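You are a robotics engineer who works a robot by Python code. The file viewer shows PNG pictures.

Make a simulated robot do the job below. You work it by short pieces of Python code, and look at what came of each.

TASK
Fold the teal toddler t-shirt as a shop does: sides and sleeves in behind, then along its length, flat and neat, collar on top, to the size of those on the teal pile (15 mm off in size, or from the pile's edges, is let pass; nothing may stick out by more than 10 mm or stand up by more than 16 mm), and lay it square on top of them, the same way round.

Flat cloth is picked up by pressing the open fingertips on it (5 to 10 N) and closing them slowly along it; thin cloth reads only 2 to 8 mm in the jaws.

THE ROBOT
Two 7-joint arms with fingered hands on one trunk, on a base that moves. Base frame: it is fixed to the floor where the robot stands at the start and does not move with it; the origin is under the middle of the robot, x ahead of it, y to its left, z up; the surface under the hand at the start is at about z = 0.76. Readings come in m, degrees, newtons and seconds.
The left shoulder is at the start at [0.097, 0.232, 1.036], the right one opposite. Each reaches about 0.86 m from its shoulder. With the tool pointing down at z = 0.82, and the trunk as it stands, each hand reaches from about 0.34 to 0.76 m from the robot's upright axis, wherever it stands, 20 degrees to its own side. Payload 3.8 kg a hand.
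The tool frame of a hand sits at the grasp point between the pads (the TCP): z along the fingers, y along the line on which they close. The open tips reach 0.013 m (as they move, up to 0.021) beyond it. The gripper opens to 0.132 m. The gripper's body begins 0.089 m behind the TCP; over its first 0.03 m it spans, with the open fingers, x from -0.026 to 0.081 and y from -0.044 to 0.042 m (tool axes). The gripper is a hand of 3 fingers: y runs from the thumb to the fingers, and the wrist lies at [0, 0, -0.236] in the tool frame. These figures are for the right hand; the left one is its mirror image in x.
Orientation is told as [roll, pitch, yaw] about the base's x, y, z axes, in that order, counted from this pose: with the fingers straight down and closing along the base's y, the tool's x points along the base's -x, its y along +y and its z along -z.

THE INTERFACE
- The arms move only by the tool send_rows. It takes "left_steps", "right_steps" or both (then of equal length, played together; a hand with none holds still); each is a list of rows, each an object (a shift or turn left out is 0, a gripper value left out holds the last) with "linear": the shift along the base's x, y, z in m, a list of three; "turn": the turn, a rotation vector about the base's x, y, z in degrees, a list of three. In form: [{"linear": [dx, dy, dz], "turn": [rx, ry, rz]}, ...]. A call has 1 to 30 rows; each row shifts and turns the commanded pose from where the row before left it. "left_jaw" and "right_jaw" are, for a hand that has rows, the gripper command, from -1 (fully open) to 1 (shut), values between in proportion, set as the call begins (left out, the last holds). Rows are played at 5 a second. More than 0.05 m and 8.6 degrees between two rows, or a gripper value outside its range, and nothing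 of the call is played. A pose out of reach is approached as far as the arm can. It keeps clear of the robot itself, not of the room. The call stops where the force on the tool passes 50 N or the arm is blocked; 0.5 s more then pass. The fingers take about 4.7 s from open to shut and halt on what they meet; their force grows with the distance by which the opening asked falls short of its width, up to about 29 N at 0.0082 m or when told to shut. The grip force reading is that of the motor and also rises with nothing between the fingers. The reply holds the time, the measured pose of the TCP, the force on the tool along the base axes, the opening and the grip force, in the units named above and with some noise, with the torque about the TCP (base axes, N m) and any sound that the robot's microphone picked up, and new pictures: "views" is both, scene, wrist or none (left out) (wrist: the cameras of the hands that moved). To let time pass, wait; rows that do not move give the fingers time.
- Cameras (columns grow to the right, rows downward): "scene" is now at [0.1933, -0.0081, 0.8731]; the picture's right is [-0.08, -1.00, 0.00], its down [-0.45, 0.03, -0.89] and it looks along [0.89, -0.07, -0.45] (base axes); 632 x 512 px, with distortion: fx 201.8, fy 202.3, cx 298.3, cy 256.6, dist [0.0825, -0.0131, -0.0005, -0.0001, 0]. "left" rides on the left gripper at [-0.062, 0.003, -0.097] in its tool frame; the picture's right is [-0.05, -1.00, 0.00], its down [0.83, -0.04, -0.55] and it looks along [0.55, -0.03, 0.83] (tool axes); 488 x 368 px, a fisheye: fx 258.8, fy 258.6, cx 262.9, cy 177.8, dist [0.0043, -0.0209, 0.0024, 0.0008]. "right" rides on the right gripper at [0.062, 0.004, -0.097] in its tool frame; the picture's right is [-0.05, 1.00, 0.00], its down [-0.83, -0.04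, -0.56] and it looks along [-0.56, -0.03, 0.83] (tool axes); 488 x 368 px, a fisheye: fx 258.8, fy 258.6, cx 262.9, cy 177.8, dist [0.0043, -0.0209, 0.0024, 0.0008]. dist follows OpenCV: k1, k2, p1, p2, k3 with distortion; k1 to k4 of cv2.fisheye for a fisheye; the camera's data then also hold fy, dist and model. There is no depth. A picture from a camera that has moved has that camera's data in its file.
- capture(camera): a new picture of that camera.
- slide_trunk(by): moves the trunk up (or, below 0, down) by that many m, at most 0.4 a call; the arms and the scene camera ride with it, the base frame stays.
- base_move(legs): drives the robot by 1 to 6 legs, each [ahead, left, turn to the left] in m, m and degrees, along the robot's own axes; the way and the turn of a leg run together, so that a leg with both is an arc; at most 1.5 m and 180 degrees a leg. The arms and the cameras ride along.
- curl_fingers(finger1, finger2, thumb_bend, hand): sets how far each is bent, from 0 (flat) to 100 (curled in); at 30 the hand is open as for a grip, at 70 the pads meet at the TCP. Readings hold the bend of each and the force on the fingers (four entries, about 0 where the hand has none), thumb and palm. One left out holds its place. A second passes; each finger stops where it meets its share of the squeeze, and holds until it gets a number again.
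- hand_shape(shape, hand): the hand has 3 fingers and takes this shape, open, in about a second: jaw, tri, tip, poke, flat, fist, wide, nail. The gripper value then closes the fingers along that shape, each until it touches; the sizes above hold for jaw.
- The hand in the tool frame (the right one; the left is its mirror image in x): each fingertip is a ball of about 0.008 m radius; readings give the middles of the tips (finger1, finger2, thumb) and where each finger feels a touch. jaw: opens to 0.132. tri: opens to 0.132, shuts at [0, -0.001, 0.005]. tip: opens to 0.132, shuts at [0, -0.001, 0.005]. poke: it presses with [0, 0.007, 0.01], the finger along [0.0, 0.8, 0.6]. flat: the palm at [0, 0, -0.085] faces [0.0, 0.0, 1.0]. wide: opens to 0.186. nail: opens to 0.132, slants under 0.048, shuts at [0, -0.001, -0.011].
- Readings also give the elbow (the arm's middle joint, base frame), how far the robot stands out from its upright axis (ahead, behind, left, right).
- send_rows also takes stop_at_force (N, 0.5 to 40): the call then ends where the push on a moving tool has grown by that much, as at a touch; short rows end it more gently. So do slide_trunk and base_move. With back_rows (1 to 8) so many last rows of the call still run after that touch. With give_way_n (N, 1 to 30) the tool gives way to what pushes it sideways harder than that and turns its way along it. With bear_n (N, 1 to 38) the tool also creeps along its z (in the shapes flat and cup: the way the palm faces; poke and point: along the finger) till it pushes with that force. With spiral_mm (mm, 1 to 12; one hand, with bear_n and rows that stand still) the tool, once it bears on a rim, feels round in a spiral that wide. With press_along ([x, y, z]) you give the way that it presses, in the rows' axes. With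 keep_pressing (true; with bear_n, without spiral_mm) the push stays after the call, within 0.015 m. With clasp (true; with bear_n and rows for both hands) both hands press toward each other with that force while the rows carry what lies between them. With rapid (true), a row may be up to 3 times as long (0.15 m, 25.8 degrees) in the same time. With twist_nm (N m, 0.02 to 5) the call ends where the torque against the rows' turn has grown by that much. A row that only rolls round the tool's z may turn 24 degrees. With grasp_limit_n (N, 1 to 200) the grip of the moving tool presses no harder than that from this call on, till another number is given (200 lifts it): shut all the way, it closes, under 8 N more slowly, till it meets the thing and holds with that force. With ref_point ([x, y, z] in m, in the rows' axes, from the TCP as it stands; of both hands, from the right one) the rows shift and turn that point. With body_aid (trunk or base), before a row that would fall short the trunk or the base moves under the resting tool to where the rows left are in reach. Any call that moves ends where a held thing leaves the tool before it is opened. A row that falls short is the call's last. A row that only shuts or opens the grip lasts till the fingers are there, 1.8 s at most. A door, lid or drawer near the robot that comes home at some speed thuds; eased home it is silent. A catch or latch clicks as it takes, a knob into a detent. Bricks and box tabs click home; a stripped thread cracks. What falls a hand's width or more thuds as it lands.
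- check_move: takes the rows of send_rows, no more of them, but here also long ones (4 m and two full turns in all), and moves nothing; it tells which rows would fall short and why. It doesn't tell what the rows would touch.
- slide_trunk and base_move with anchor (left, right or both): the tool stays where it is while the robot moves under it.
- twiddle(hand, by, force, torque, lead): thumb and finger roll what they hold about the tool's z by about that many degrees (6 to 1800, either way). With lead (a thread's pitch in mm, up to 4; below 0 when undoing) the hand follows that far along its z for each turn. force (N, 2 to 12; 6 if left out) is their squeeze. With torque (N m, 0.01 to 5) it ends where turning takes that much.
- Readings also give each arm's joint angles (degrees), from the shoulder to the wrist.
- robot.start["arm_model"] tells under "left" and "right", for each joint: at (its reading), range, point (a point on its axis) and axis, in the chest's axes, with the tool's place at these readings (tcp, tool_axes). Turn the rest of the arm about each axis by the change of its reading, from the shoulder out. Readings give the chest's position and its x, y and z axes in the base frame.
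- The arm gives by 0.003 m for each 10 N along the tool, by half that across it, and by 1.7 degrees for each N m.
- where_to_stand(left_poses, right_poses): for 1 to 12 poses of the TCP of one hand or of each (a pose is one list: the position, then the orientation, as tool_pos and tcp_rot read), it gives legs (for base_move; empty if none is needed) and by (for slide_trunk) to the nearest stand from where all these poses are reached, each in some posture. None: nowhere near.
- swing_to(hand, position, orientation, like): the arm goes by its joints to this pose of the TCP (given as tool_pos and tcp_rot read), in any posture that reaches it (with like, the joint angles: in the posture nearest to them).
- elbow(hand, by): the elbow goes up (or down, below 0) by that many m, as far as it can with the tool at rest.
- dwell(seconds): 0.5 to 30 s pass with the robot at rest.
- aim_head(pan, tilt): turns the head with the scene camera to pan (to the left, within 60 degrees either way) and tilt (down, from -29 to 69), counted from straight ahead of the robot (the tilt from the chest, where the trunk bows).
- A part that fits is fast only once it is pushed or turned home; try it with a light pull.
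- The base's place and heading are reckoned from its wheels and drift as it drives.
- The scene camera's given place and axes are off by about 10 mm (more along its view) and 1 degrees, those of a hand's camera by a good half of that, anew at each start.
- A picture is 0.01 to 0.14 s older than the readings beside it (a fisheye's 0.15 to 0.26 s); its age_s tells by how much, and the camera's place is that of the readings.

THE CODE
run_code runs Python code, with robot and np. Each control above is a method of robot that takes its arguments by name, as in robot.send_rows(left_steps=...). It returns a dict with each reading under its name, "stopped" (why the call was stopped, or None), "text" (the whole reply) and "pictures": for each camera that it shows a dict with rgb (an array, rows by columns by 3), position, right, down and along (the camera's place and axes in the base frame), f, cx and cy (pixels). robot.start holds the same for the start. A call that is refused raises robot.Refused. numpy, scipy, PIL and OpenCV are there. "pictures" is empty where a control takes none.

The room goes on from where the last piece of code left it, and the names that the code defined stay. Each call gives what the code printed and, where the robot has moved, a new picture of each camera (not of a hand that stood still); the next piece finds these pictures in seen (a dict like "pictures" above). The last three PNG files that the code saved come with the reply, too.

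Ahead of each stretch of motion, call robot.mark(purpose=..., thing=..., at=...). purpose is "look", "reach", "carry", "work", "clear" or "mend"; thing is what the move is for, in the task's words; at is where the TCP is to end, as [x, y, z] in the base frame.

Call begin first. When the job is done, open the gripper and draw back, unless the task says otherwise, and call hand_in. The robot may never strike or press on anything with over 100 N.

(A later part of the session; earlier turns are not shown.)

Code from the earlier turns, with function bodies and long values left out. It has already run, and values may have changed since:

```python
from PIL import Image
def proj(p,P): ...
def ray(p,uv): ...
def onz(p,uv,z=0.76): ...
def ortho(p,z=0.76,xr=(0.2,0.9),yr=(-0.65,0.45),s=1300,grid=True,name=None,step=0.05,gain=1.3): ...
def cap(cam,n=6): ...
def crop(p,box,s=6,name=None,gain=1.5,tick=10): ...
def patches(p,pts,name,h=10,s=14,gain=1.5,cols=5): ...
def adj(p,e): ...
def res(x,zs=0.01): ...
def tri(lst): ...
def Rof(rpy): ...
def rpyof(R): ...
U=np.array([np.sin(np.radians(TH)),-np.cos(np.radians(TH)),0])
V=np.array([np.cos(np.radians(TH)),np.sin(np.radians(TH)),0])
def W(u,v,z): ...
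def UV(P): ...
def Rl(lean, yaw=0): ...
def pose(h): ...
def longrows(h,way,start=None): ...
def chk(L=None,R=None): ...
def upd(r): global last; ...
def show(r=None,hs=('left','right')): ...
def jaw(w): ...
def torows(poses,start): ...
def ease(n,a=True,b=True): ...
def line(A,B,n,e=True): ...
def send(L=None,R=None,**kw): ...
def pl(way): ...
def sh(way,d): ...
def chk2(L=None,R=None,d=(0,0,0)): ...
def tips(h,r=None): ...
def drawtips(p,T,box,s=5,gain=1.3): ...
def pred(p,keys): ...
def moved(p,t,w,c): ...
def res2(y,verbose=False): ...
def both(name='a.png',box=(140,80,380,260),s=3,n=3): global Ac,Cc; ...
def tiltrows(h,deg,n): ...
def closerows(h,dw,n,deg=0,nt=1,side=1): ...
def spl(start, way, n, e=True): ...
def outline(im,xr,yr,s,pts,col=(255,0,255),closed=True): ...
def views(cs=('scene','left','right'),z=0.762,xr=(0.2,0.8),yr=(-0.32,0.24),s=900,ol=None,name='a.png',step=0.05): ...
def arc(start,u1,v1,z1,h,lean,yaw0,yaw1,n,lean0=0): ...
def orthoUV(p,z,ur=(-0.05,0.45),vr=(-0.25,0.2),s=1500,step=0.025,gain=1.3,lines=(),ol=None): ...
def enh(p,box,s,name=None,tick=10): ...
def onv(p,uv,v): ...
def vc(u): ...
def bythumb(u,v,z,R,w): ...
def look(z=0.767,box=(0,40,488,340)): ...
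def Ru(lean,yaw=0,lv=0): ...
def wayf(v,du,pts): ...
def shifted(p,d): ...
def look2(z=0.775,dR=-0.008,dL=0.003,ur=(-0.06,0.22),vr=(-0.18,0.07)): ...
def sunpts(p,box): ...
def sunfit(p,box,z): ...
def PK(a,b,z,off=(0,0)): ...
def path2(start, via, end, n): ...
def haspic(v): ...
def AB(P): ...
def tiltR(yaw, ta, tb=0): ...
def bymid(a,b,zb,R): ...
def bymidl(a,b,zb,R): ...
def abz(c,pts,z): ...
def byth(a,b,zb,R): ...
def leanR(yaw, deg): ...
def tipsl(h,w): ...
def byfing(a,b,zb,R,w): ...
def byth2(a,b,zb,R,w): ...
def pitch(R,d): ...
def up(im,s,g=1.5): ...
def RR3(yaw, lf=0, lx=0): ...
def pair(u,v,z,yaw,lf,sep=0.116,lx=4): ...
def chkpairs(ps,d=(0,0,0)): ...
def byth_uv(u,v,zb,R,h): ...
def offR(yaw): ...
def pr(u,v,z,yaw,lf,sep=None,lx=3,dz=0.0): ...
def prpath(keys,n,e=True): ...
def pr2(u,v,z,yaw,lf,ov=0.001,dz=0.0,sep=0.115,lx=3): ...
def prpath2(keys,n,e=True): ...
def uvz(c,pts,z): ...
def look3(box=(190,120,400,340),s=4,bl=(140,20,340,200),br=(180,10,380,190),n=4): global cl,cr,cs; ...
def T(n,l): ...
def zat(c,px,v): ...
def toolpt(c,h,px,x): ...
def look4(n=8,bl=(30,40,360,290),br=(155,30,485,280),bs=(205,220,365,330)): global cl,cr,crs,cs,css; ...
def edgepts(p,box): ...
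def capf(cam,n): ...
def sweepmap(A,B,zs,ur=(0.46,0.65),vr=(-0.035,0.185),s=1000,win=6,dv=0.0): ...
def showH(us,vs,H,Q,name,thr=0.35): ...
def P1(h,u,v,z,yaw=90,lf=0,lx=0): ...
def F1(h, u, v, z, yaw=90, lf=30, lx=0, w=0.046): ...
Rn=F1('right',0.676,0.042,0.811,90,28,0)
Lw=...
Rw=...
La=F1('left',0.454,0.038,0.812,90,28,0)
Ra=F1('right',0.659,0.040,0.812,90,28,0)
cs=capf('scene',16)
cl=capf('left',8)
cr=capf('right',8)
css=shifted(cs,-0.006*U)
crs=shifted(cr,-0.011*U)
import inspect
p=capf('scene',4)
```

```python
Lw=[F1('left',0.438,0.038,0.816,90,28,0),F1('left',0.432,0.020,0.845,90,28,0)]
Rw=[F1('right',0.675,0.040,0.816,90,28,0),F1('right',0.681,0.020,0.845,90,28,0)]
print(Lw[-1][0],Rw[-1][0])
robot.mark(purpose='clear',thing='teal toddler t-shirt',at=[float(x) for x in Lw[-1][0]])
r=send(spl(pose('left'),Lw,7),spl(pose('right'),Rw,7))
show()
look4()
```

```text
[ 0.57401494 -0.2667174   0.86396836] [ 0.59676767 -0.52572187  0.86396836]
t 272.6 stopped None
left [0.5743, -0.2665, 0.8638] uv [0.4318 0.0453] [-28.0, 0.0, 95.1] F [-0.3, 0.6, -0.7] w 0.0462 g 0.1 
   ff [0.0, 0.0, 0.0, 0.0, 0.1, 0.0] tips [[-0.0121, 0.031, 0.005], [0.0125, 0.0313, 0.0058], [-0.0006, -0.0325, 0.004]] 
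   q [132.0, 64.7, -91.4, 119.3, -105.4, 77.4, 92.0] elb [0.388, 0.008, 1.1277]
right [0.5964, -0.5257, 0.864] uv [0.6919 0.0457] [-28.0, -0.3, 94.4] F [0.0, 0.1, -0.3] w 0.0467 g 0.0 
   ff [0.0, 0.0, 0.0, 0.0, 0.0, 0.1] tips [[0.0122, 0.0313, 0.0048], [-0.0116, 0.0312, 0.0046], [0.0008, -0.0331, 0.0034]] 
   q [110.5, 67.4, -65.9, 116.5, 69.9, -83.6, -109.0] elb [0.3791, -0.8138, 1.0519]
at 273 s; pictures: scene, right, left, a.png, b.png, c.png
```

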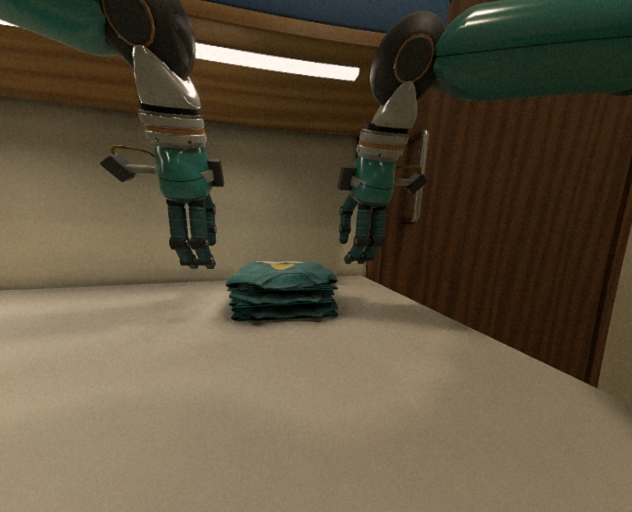

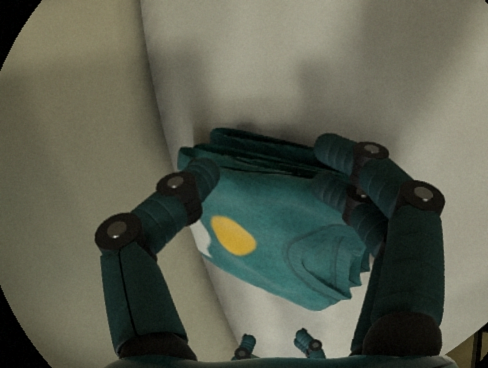

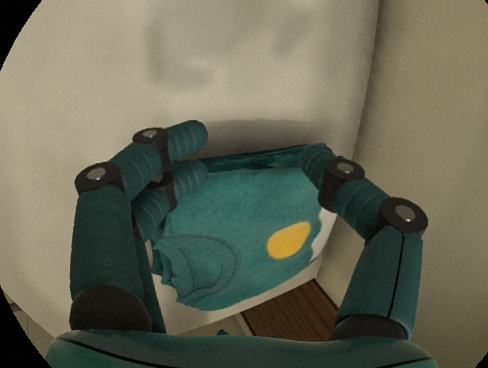

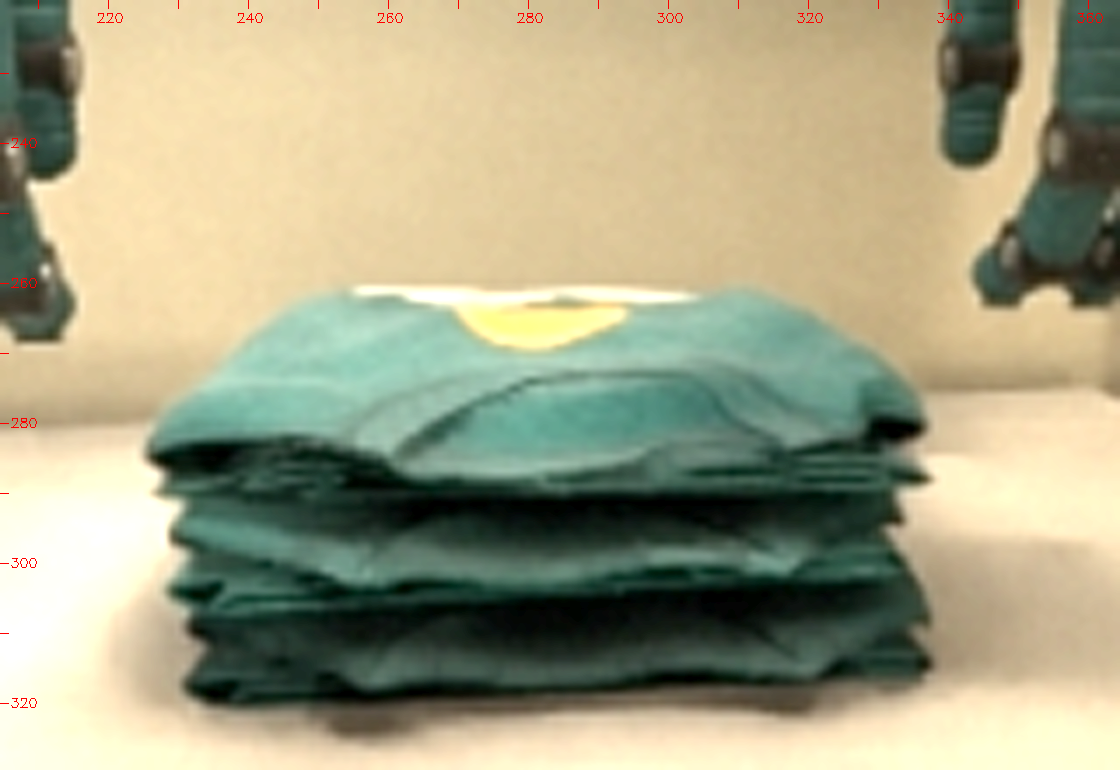

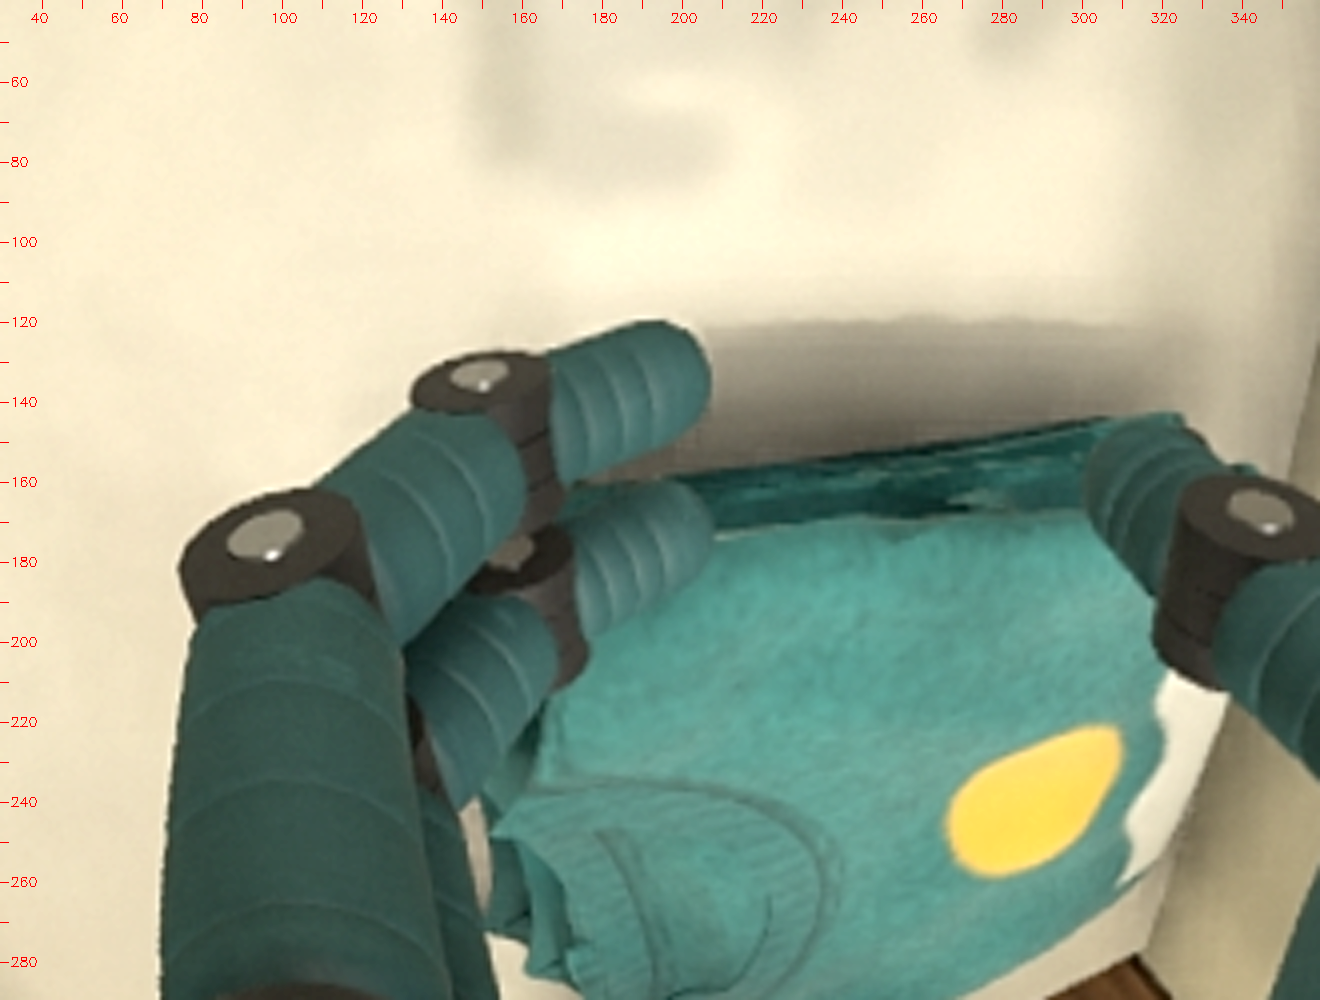

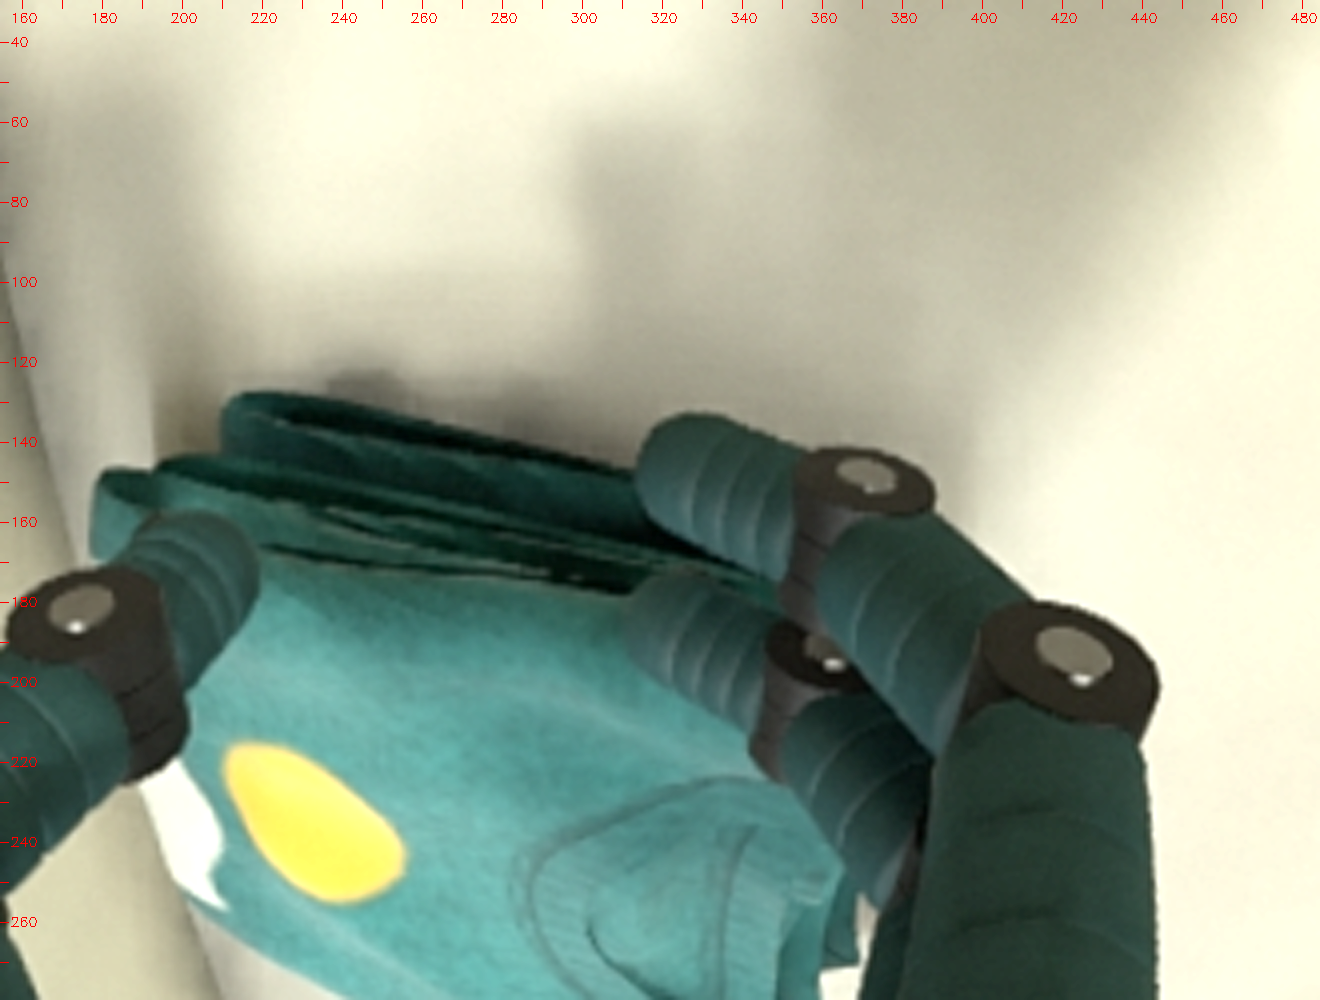

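```python
crop(cs,(215,250,285,330),16,'a.png',gain=2.2,tick=5)
crop(cs,(280,250,350,330),16,'b.png',gain=2.2,tick=5)
```

```text
at 273 s; pictures: a.png, b.png
```

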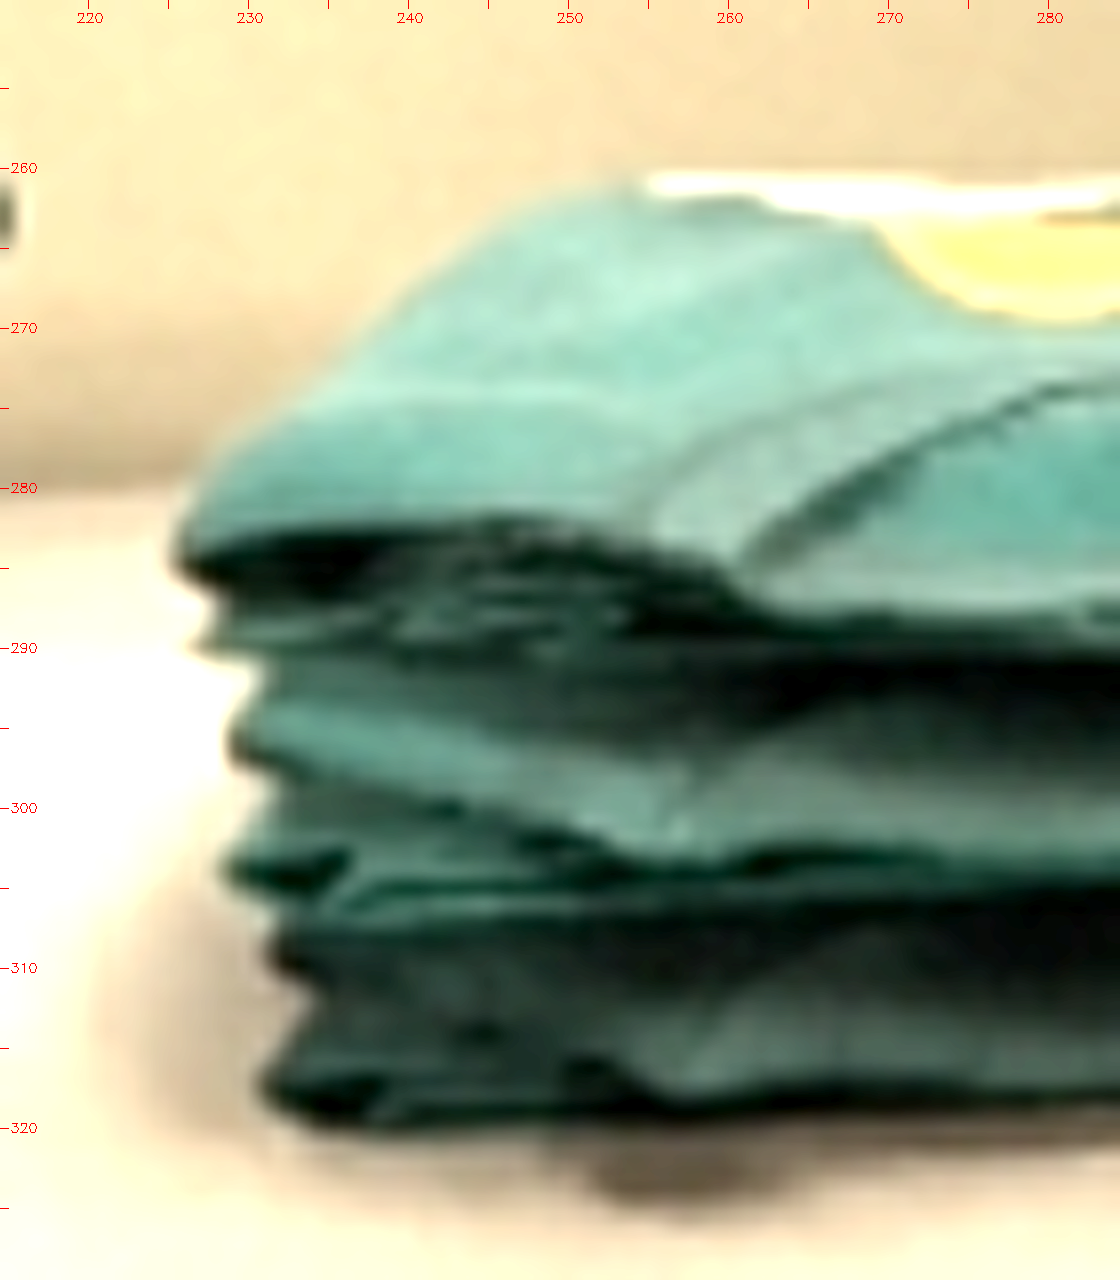

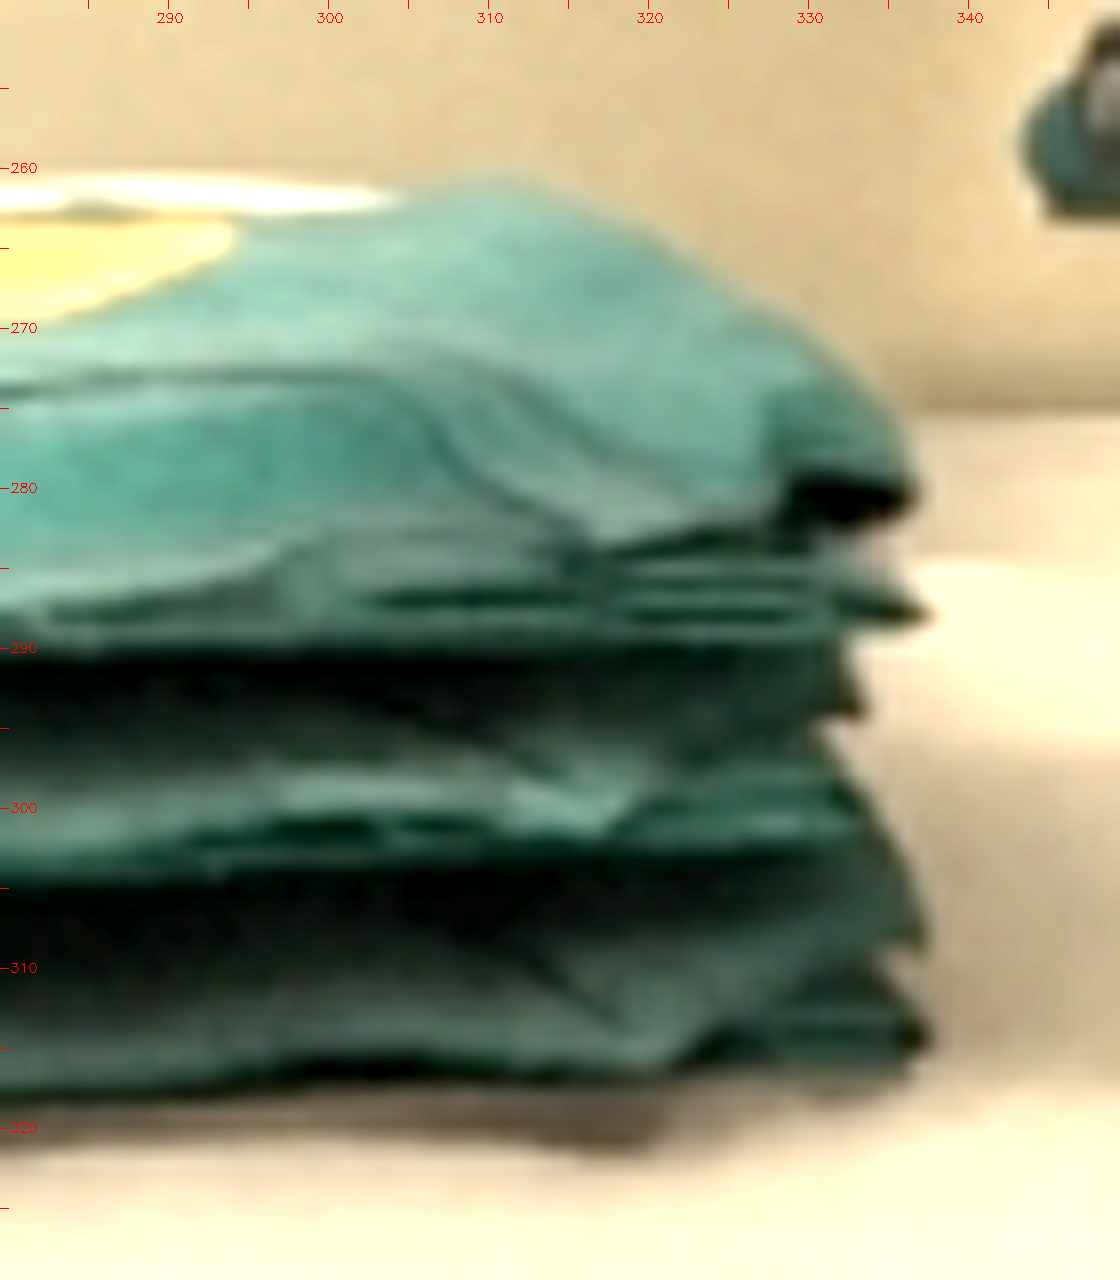

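```python
for n,px,v in [('my L sh',(225.3,284),0.008),('my R sh',(336.8,280),0.012),('my L hem',(226.5,289.7),0.003),('my R hem',(337.7,287.7),-0.002),
  ('top L sh',(228.8,296),0.005),('top R sh',(333.6,294),0.005),('top L hem',(228.3,304),-0.003),('bot L sh',(231,309.5),0.005),('bot R sh',(337.4,308),0.005),('bot L hem',(230.6,317.5),-0.003),('bot R hem',(337.7,314.3),-0.003),
  ('fold L',(253,260.5),0.168),('fold R',(311,260.6),0.168),('fold mid',(283,260.6),0.168),('L hump',(241,274.3),0.03),('R hump',(306,270.5),0.045),('neck',(296,272.8),0.04)]:
    print(n,zat(css,px,v))
a=orthoUV(cl,0.815,ur=(0.43,0.69),vr=(-0.05,0.22),s=3000,gain=1.7); b=orthoUV(crs,0.815,ur=(0.43,0.69),vr=(-0.05,0.22),s=3000,gain=1.7)
Image.fromarray(np.hstack([a,b])).save('o.png')
```

```text
my L sh [0.4649 0.008  0.8128]
my R sh [0.6461 0.012  0.8109]
my L hem [0.4673 0.003  0.8052]
my R hem [ 0.6428 -0.002   0.8017]
top L sh [0.4699 0.005  0.7945]
top R sh [0.6386 0.005  0.7889]
top L hem [ 0.4702 -0.003   0.7848]
bot L sh [0.4724 0.005  0.7727]
bot R sh [0.6459 0.005  0.764 ]
bot L hem [ 0.4729 -0.003   0.7634]
bot R hem [ 0.6437 -0.003   0.7566]
fold L [0.4971 0.168  0.8229]
fold R [0.6361 0.168  0.8196]
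fold mid [0.5672 0.168  0.8211]
L hump [0.4858 0.03   0.8221]
R hump [0.5989 0.045  0.8219]
neck [0.5796 0.04   0.8193]
at 273 s; pictures: o.png
```

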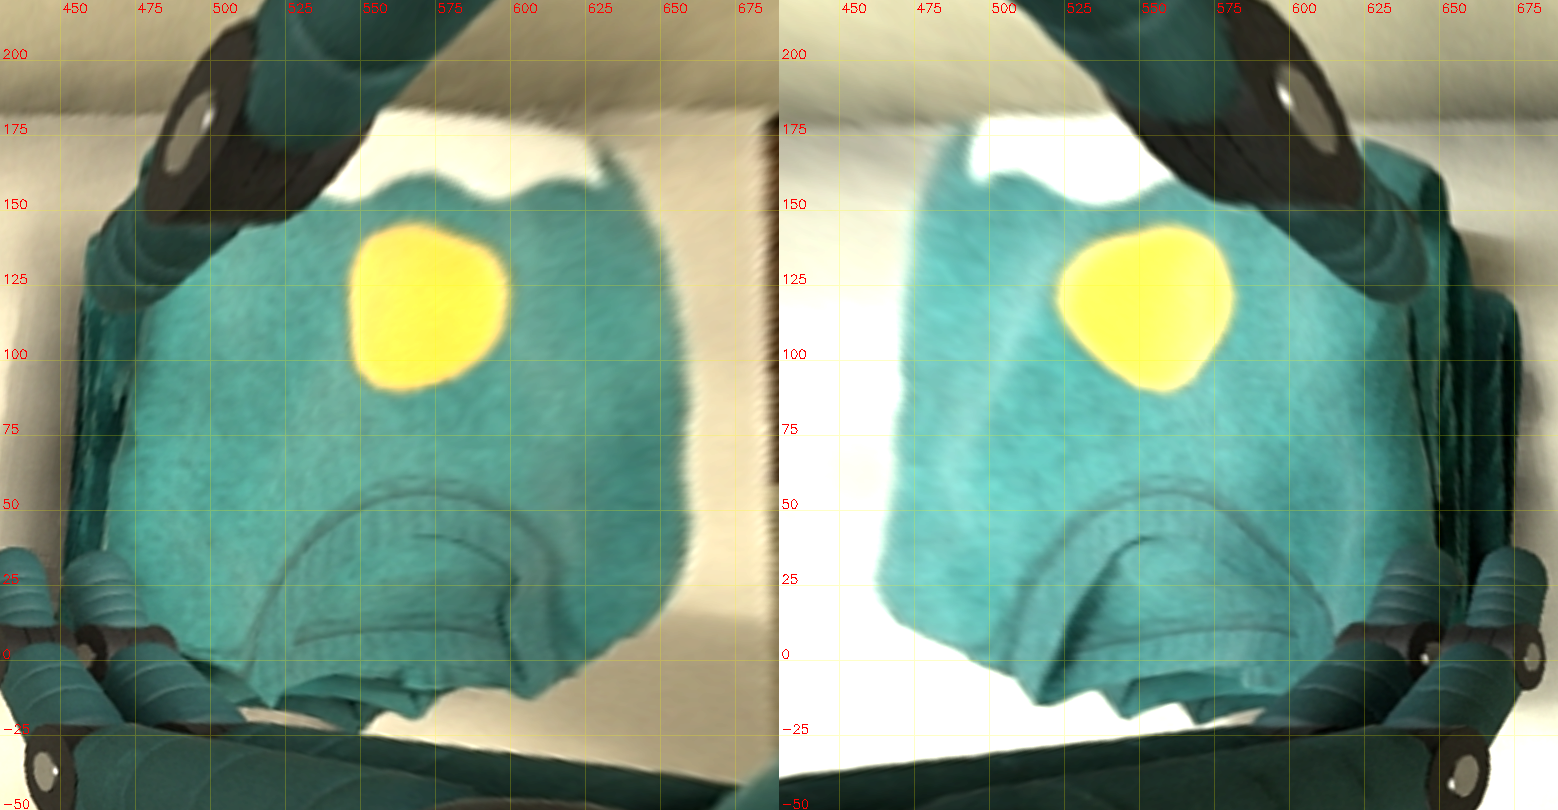

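```python
Lw=[P1('left',0.425,-0.02,0.885,90,28,0),P1('left',0.415,-0.085,0.92,90,28,0)]
Rw=[P1('right',0.688,-0.02,0.885,90,28,0),P1('right',0.698,-0.085,0.92,90,28,0)]
chk2(Lw,Rw)
```

```text
every row is in reach
at 273 s; pictures: scene
```

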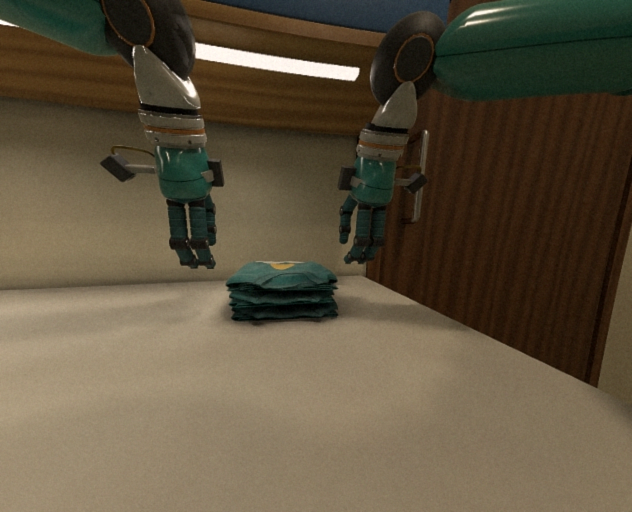

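```python
robot.mark(purpose='clear',thing='teal toddler t-shirt',at=[float(x) for x in Lw[-1][0]])
r=send(spl(pose('left'),Lw,12),spl(pose('right'),Rw,12),left_jaw=-1,right_jaw=-1)
show()
look4(bl=(170,60,420,330),br=(100,60,350,330))
```

```text
t 275.4 stopped None
left [0.4435, -0.2609, 0.9204] uv [ 0.4153 -0.0845] [-28.2, 0.1, 95.0] F [-0.5, 0.7, -0.3] w 0.1318 g 0.0 
   ff [0.0, 0.1, 0.0, 0.0, 0.0, 0.0] tips [[-0.0127, 0.0744, 0.0052], [0.0122, 0.0733, 0.0052], [0.0002, -0.0748, 0.0044]] 
   q [142.1, 70.3, -84.2, 142.2, -92.7, 87.0, 108.3] elb [0.356, 0.0239, 1.1737]
right [0.4688, -0.5533, 0.92] uv [ 0.7088 -0.0838] [-28.1, -0.1, 94.9] F [0.3, 0.1, -0.7] w 0.1313 g 0.1 
   ff [0.1, 0.1, 0.1, 0.0, 0.1, 0.1] tips [[0.0124, 0.0738, 0.0048], [-0.0121, 0.0747, 0.0047], [-0.0001, -0.0742, 0.0042]] 
   q [116.1, 80.7, -58.4, 141.3, 84.0, -90.7, -96.5] elb [0.328, -0.8592, 1.0979]
at 275 s; pictures: scene, right, left, a.png, b.png, c.png
```

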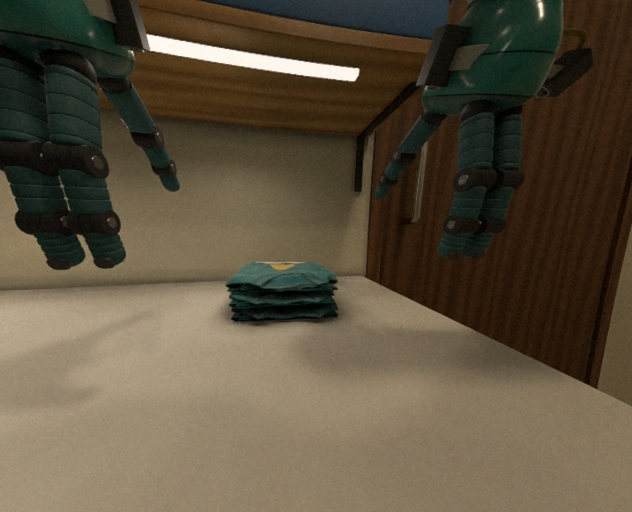

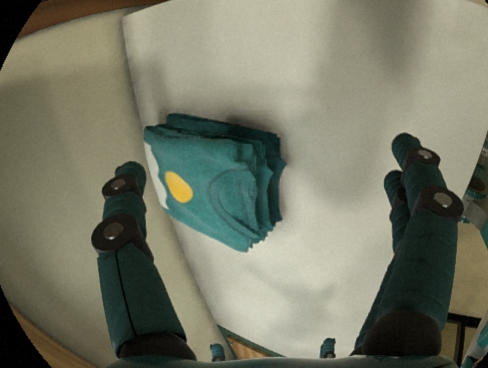

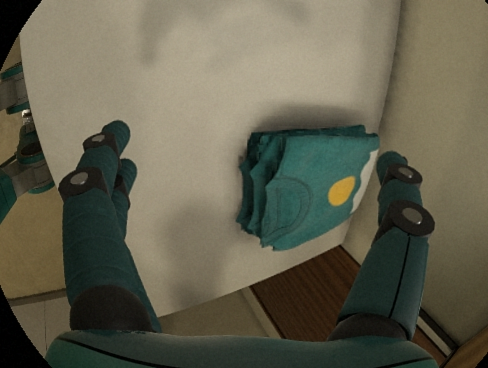

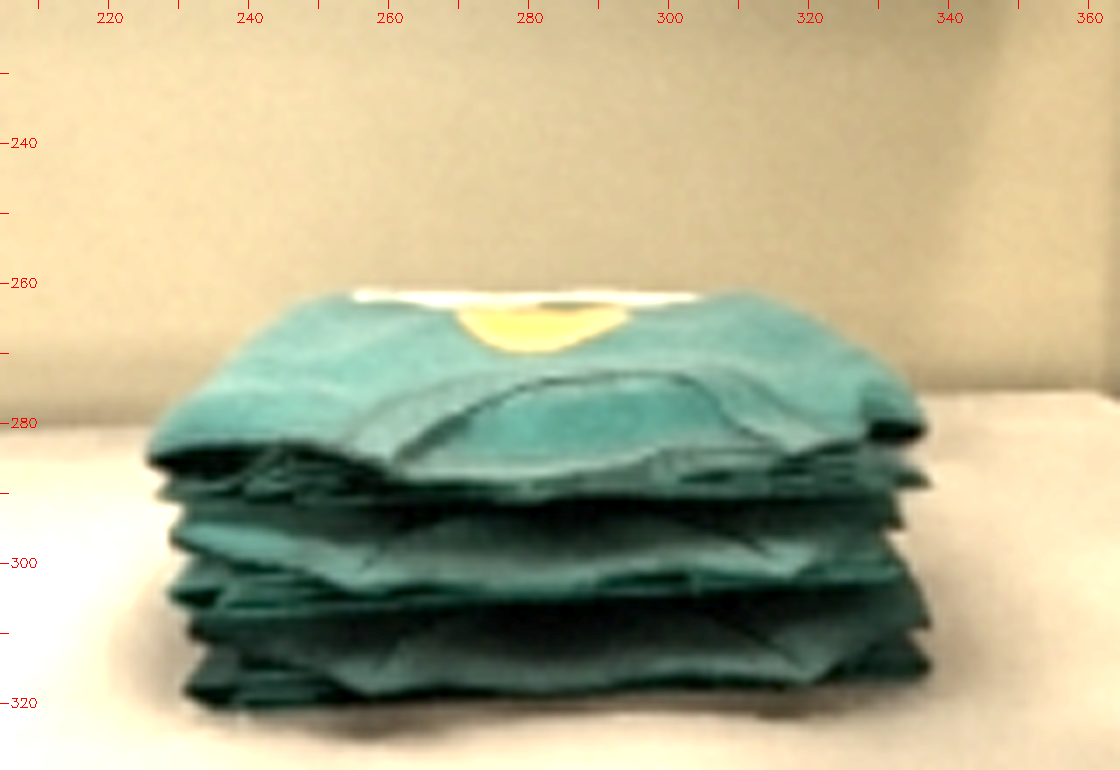

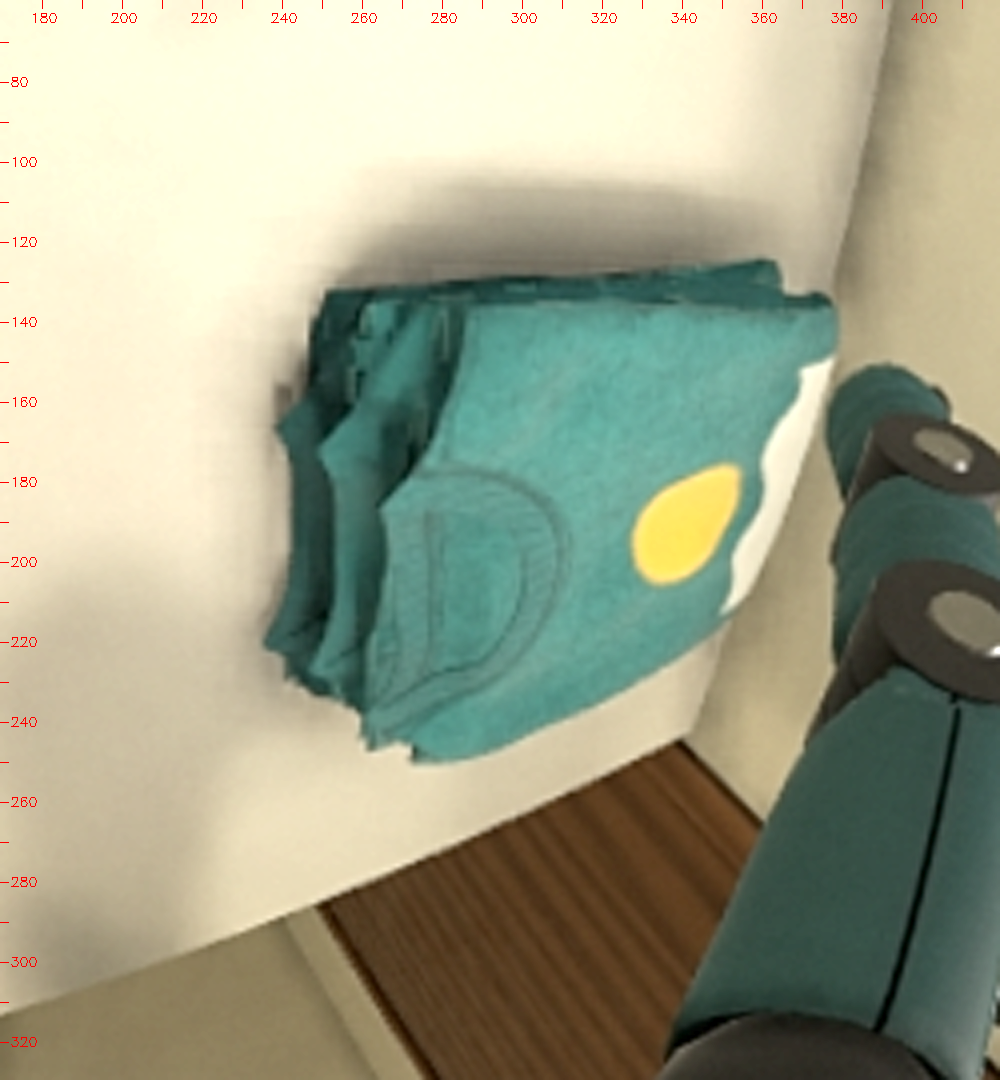

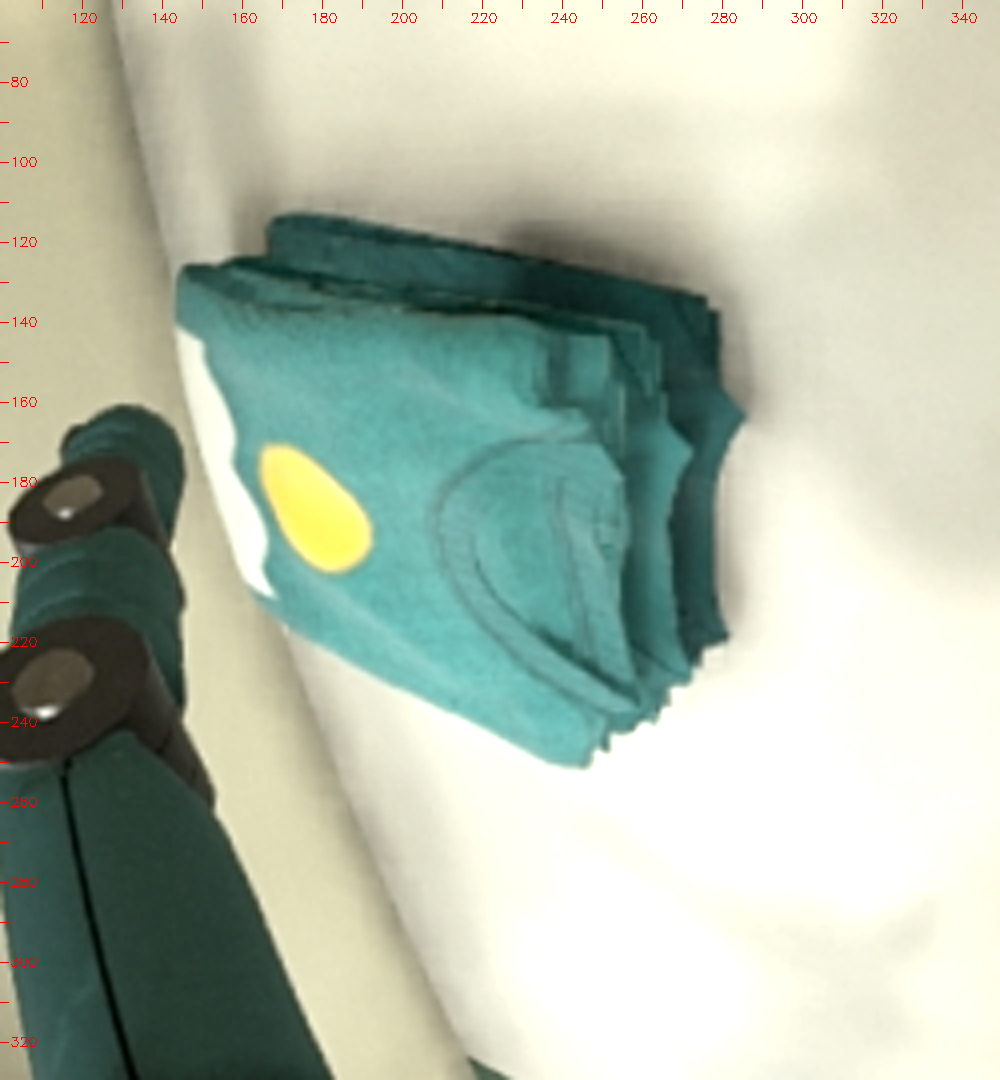

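```python
T('my L tip',[(cl,(264.8,186.5)),(crs,(259,236.5)),(css,(262,287.5))])
T('top L tip',[(cl,(249.5,172)),(crs,(272.5,226)),(css,(256,303.5))])
T('top R tip',[(cl,(246.8,227.5)),(crs,(272.5,172.5)),(css,(317,301.5))])
T('bot L tip',[(cl,(238.5,166.3)),(crs,(281.5,219)),(css,(257,318.5))])
T('bot R tip',[(cl,(235.3,221)),(crs,(285.5,163.5)),(css,(320,317))])
T('print R',[(cl,(349.5,213.5)),(crs,(143.5,141))])
T('print L',[(cl,(377.5,148.5)),(crs,(163,207.5))])
a=orthoUV(cl,0.815,ur=(0.43,0.69),vr=(-0.07,0.22),s=2800,gain=1.7); b=orthoUV(crs,0.815,ur=(0.43,0.69),vr=(-0.07,0.22),s=2800,gain=1.7)
Image.fromarray(np.hstack([a,b])).save('o.png')
crop(cl,(320,110,390,170),14,'a.png',gain=2.2,tick=5); crop(cr,(135,100,205,160),14,'b.png',gain=2.2,tick=5)
```

```text
my L tip [ 0.5195 -0.0129] 0.815 [[-0.7, -0.8], [1.1, -1.9], [-0.6, -2.2]]
top L tip [ 0.5133 -0.0186] 0.7895 [[0.2, -1.1], [0.2, 0.8], [1.3, -0.0]]
top R tip [ 0.6037 -0.0212] 0.7895 [[-0.3, -0.9], [0.3, -0.2], [0.4, -0.9]]
bot L tip [ 0.5142 -0.0246] 0.7707 [[-0.0, -1.3], [0.7, -0.0], [0.9, -1.0]]
bot R tip [ 0.6064 -0.0289] 0.7685 [[-0.2, -0.9], [0.7, -0.4], [0.3, -1.1]]
print R [0.6289 0.1619] 0.8201 [[1.7, 0.6], [2.1, -0.6]]
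print L [0.5023 0.1712] 0.8225 [[-0.9, -0.3], [-0.8, 0.3]]
at 275 s; pictures: o.png, a.png, b.png
```

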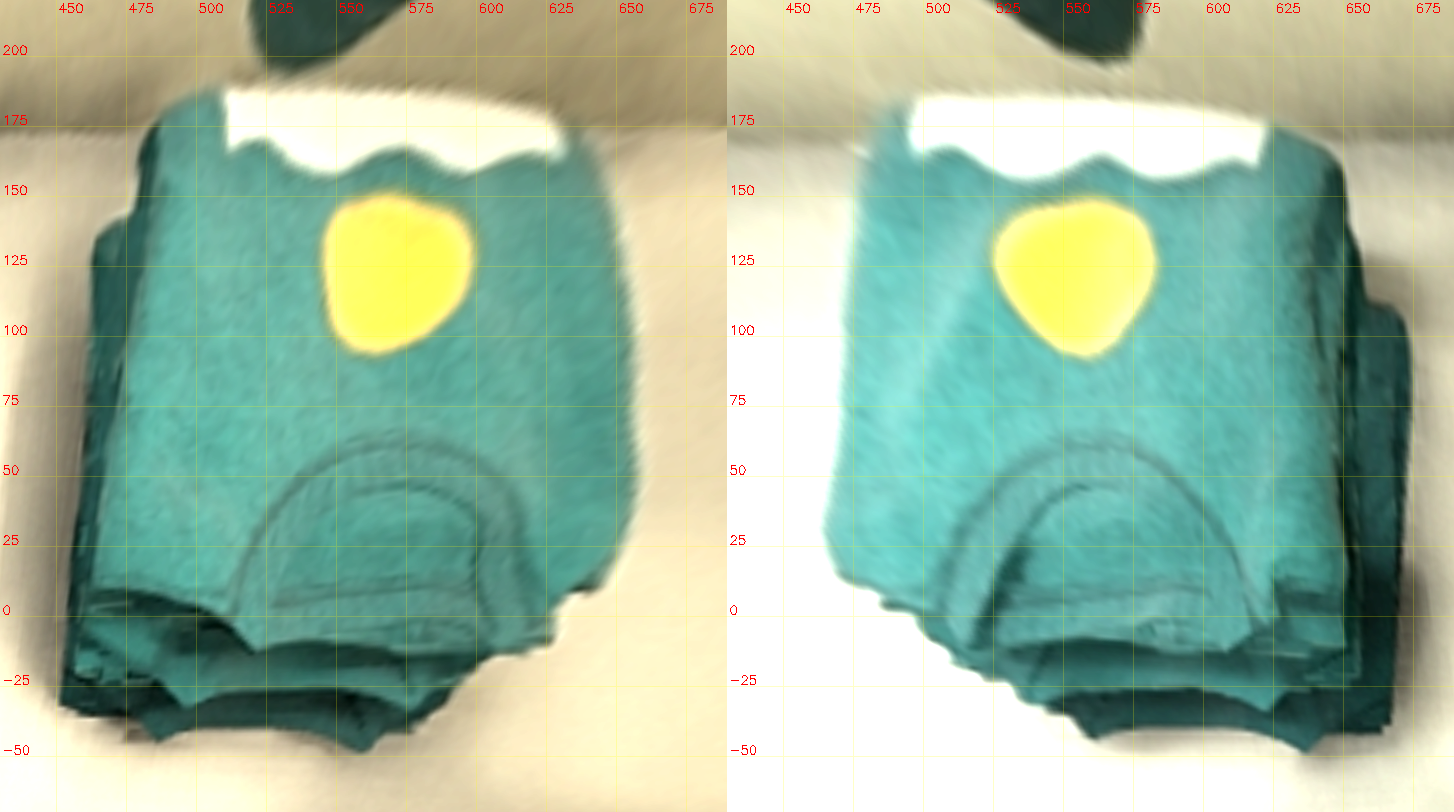

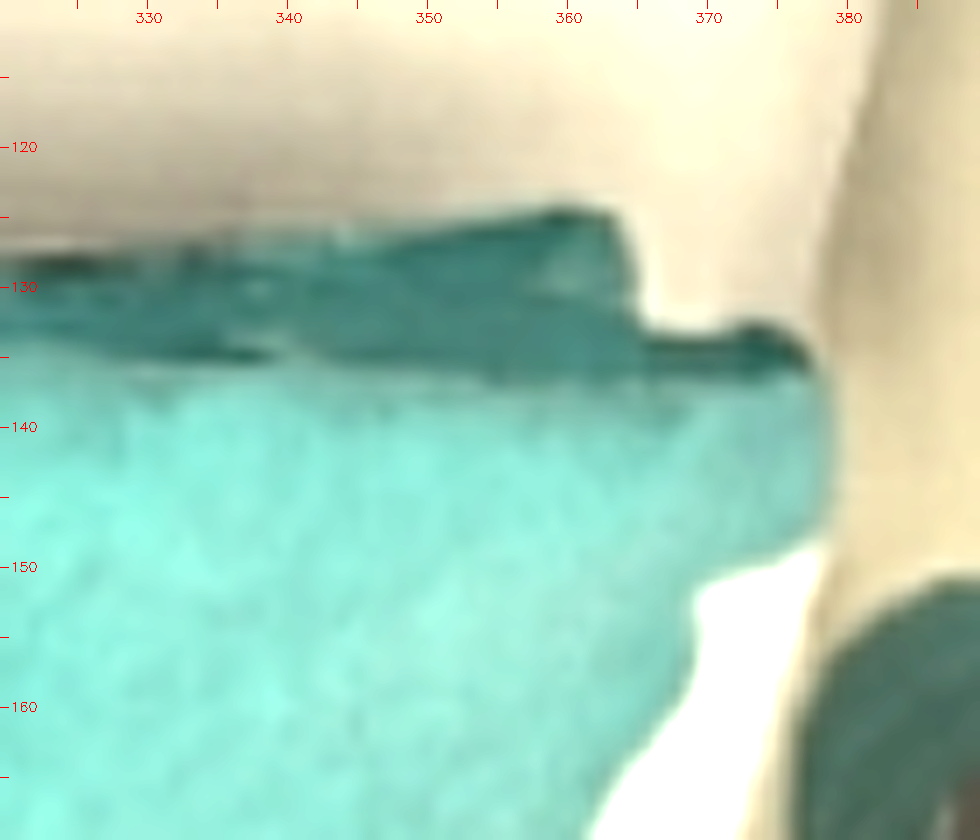

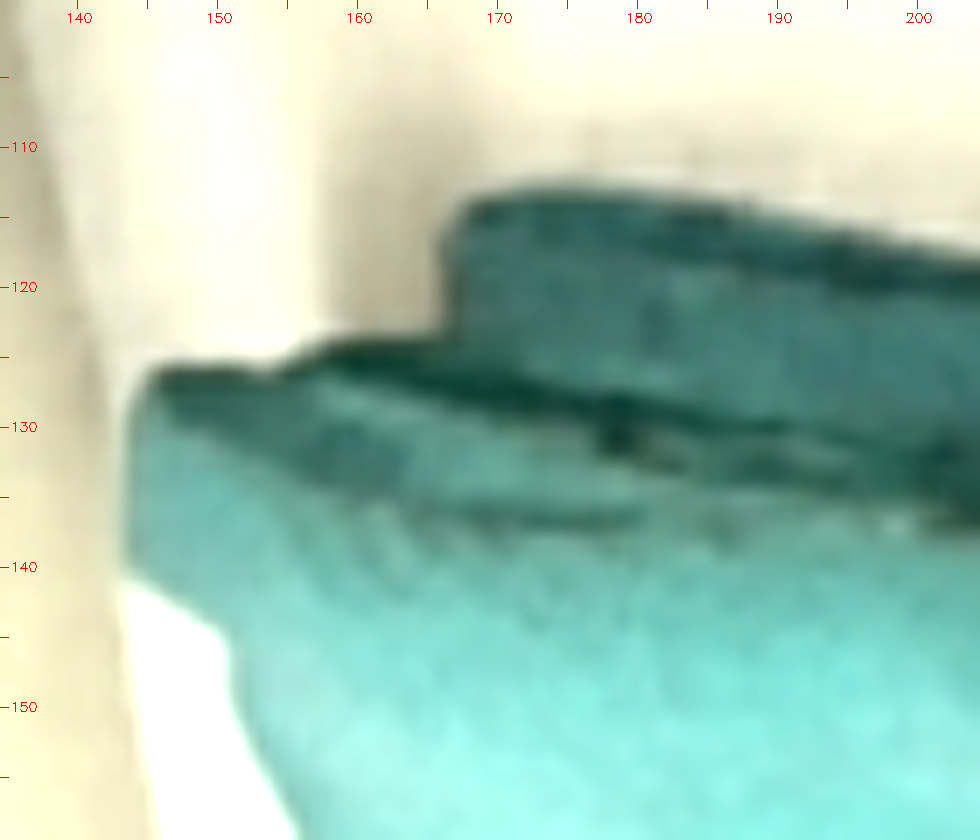

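```python
def foldv(c,px,zc,r):
    d=ray(c,[px])[0]; p=c['position']; dv=d@V; dz=d[2]; n=np.hypot(dv,dz); s=-dz/n
    t=(zc-p[2])/dz; X=p+t*d
    return np.round([UV(X)[0],UV(X)[1]-r/s+r],4)
print('cams',UV(cl['position']),cl['position'][2],UV(crs['position']),crs['position'][2])
print('right: bottom',foldv(crs,(166,120),0.768,0.009),'mine',foldv(crs,(143.3,133),0.809,0.011))
print('right: top ~',foldv(crs,(155,126),0.788,0.009))
print('left: top',foldv(cl,(364.7,129),0.790,0.009),'mine',foldv(cl,(378.8,140),0.812,0.011))
for n,c,px,z in [('my hem R',crs,(251.5,144),0.803),('top hem R',crs,(264.5,146),0.783),('bot hem R',crs,(279,138),0.763),('my sh R',crs,(236,143),0.812),('top sh R',crs,(260,141),0.792),('bot sh R',crs,(276,134),0.772)]:
    print(n,uvz(c,[px],z))
```

```text
cams [ 0.35007509 -0.13573537] 1.0173962301351458 [ 0.76860044 -0.13381598] 1.0139988122488175
right: bottom [0.6379 0.1648] mine [0.6331 0.1706]
right: top ~ [0.6358 0.1686]
left: top [0.4859 0.1682] mine [0.4962 0.1781]
my hem R [[644.0, -3.0]]
top hem R [[632.0, -8.0]]
bot hem R [[635.0, -17.0]]
my sh R [[646.0, 10.0]]
top sh R [[643.0, -8.0]]
bot sh R [[645.0, -18.0]]
at 275 s; pictures: none, as the robot has not moved
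```

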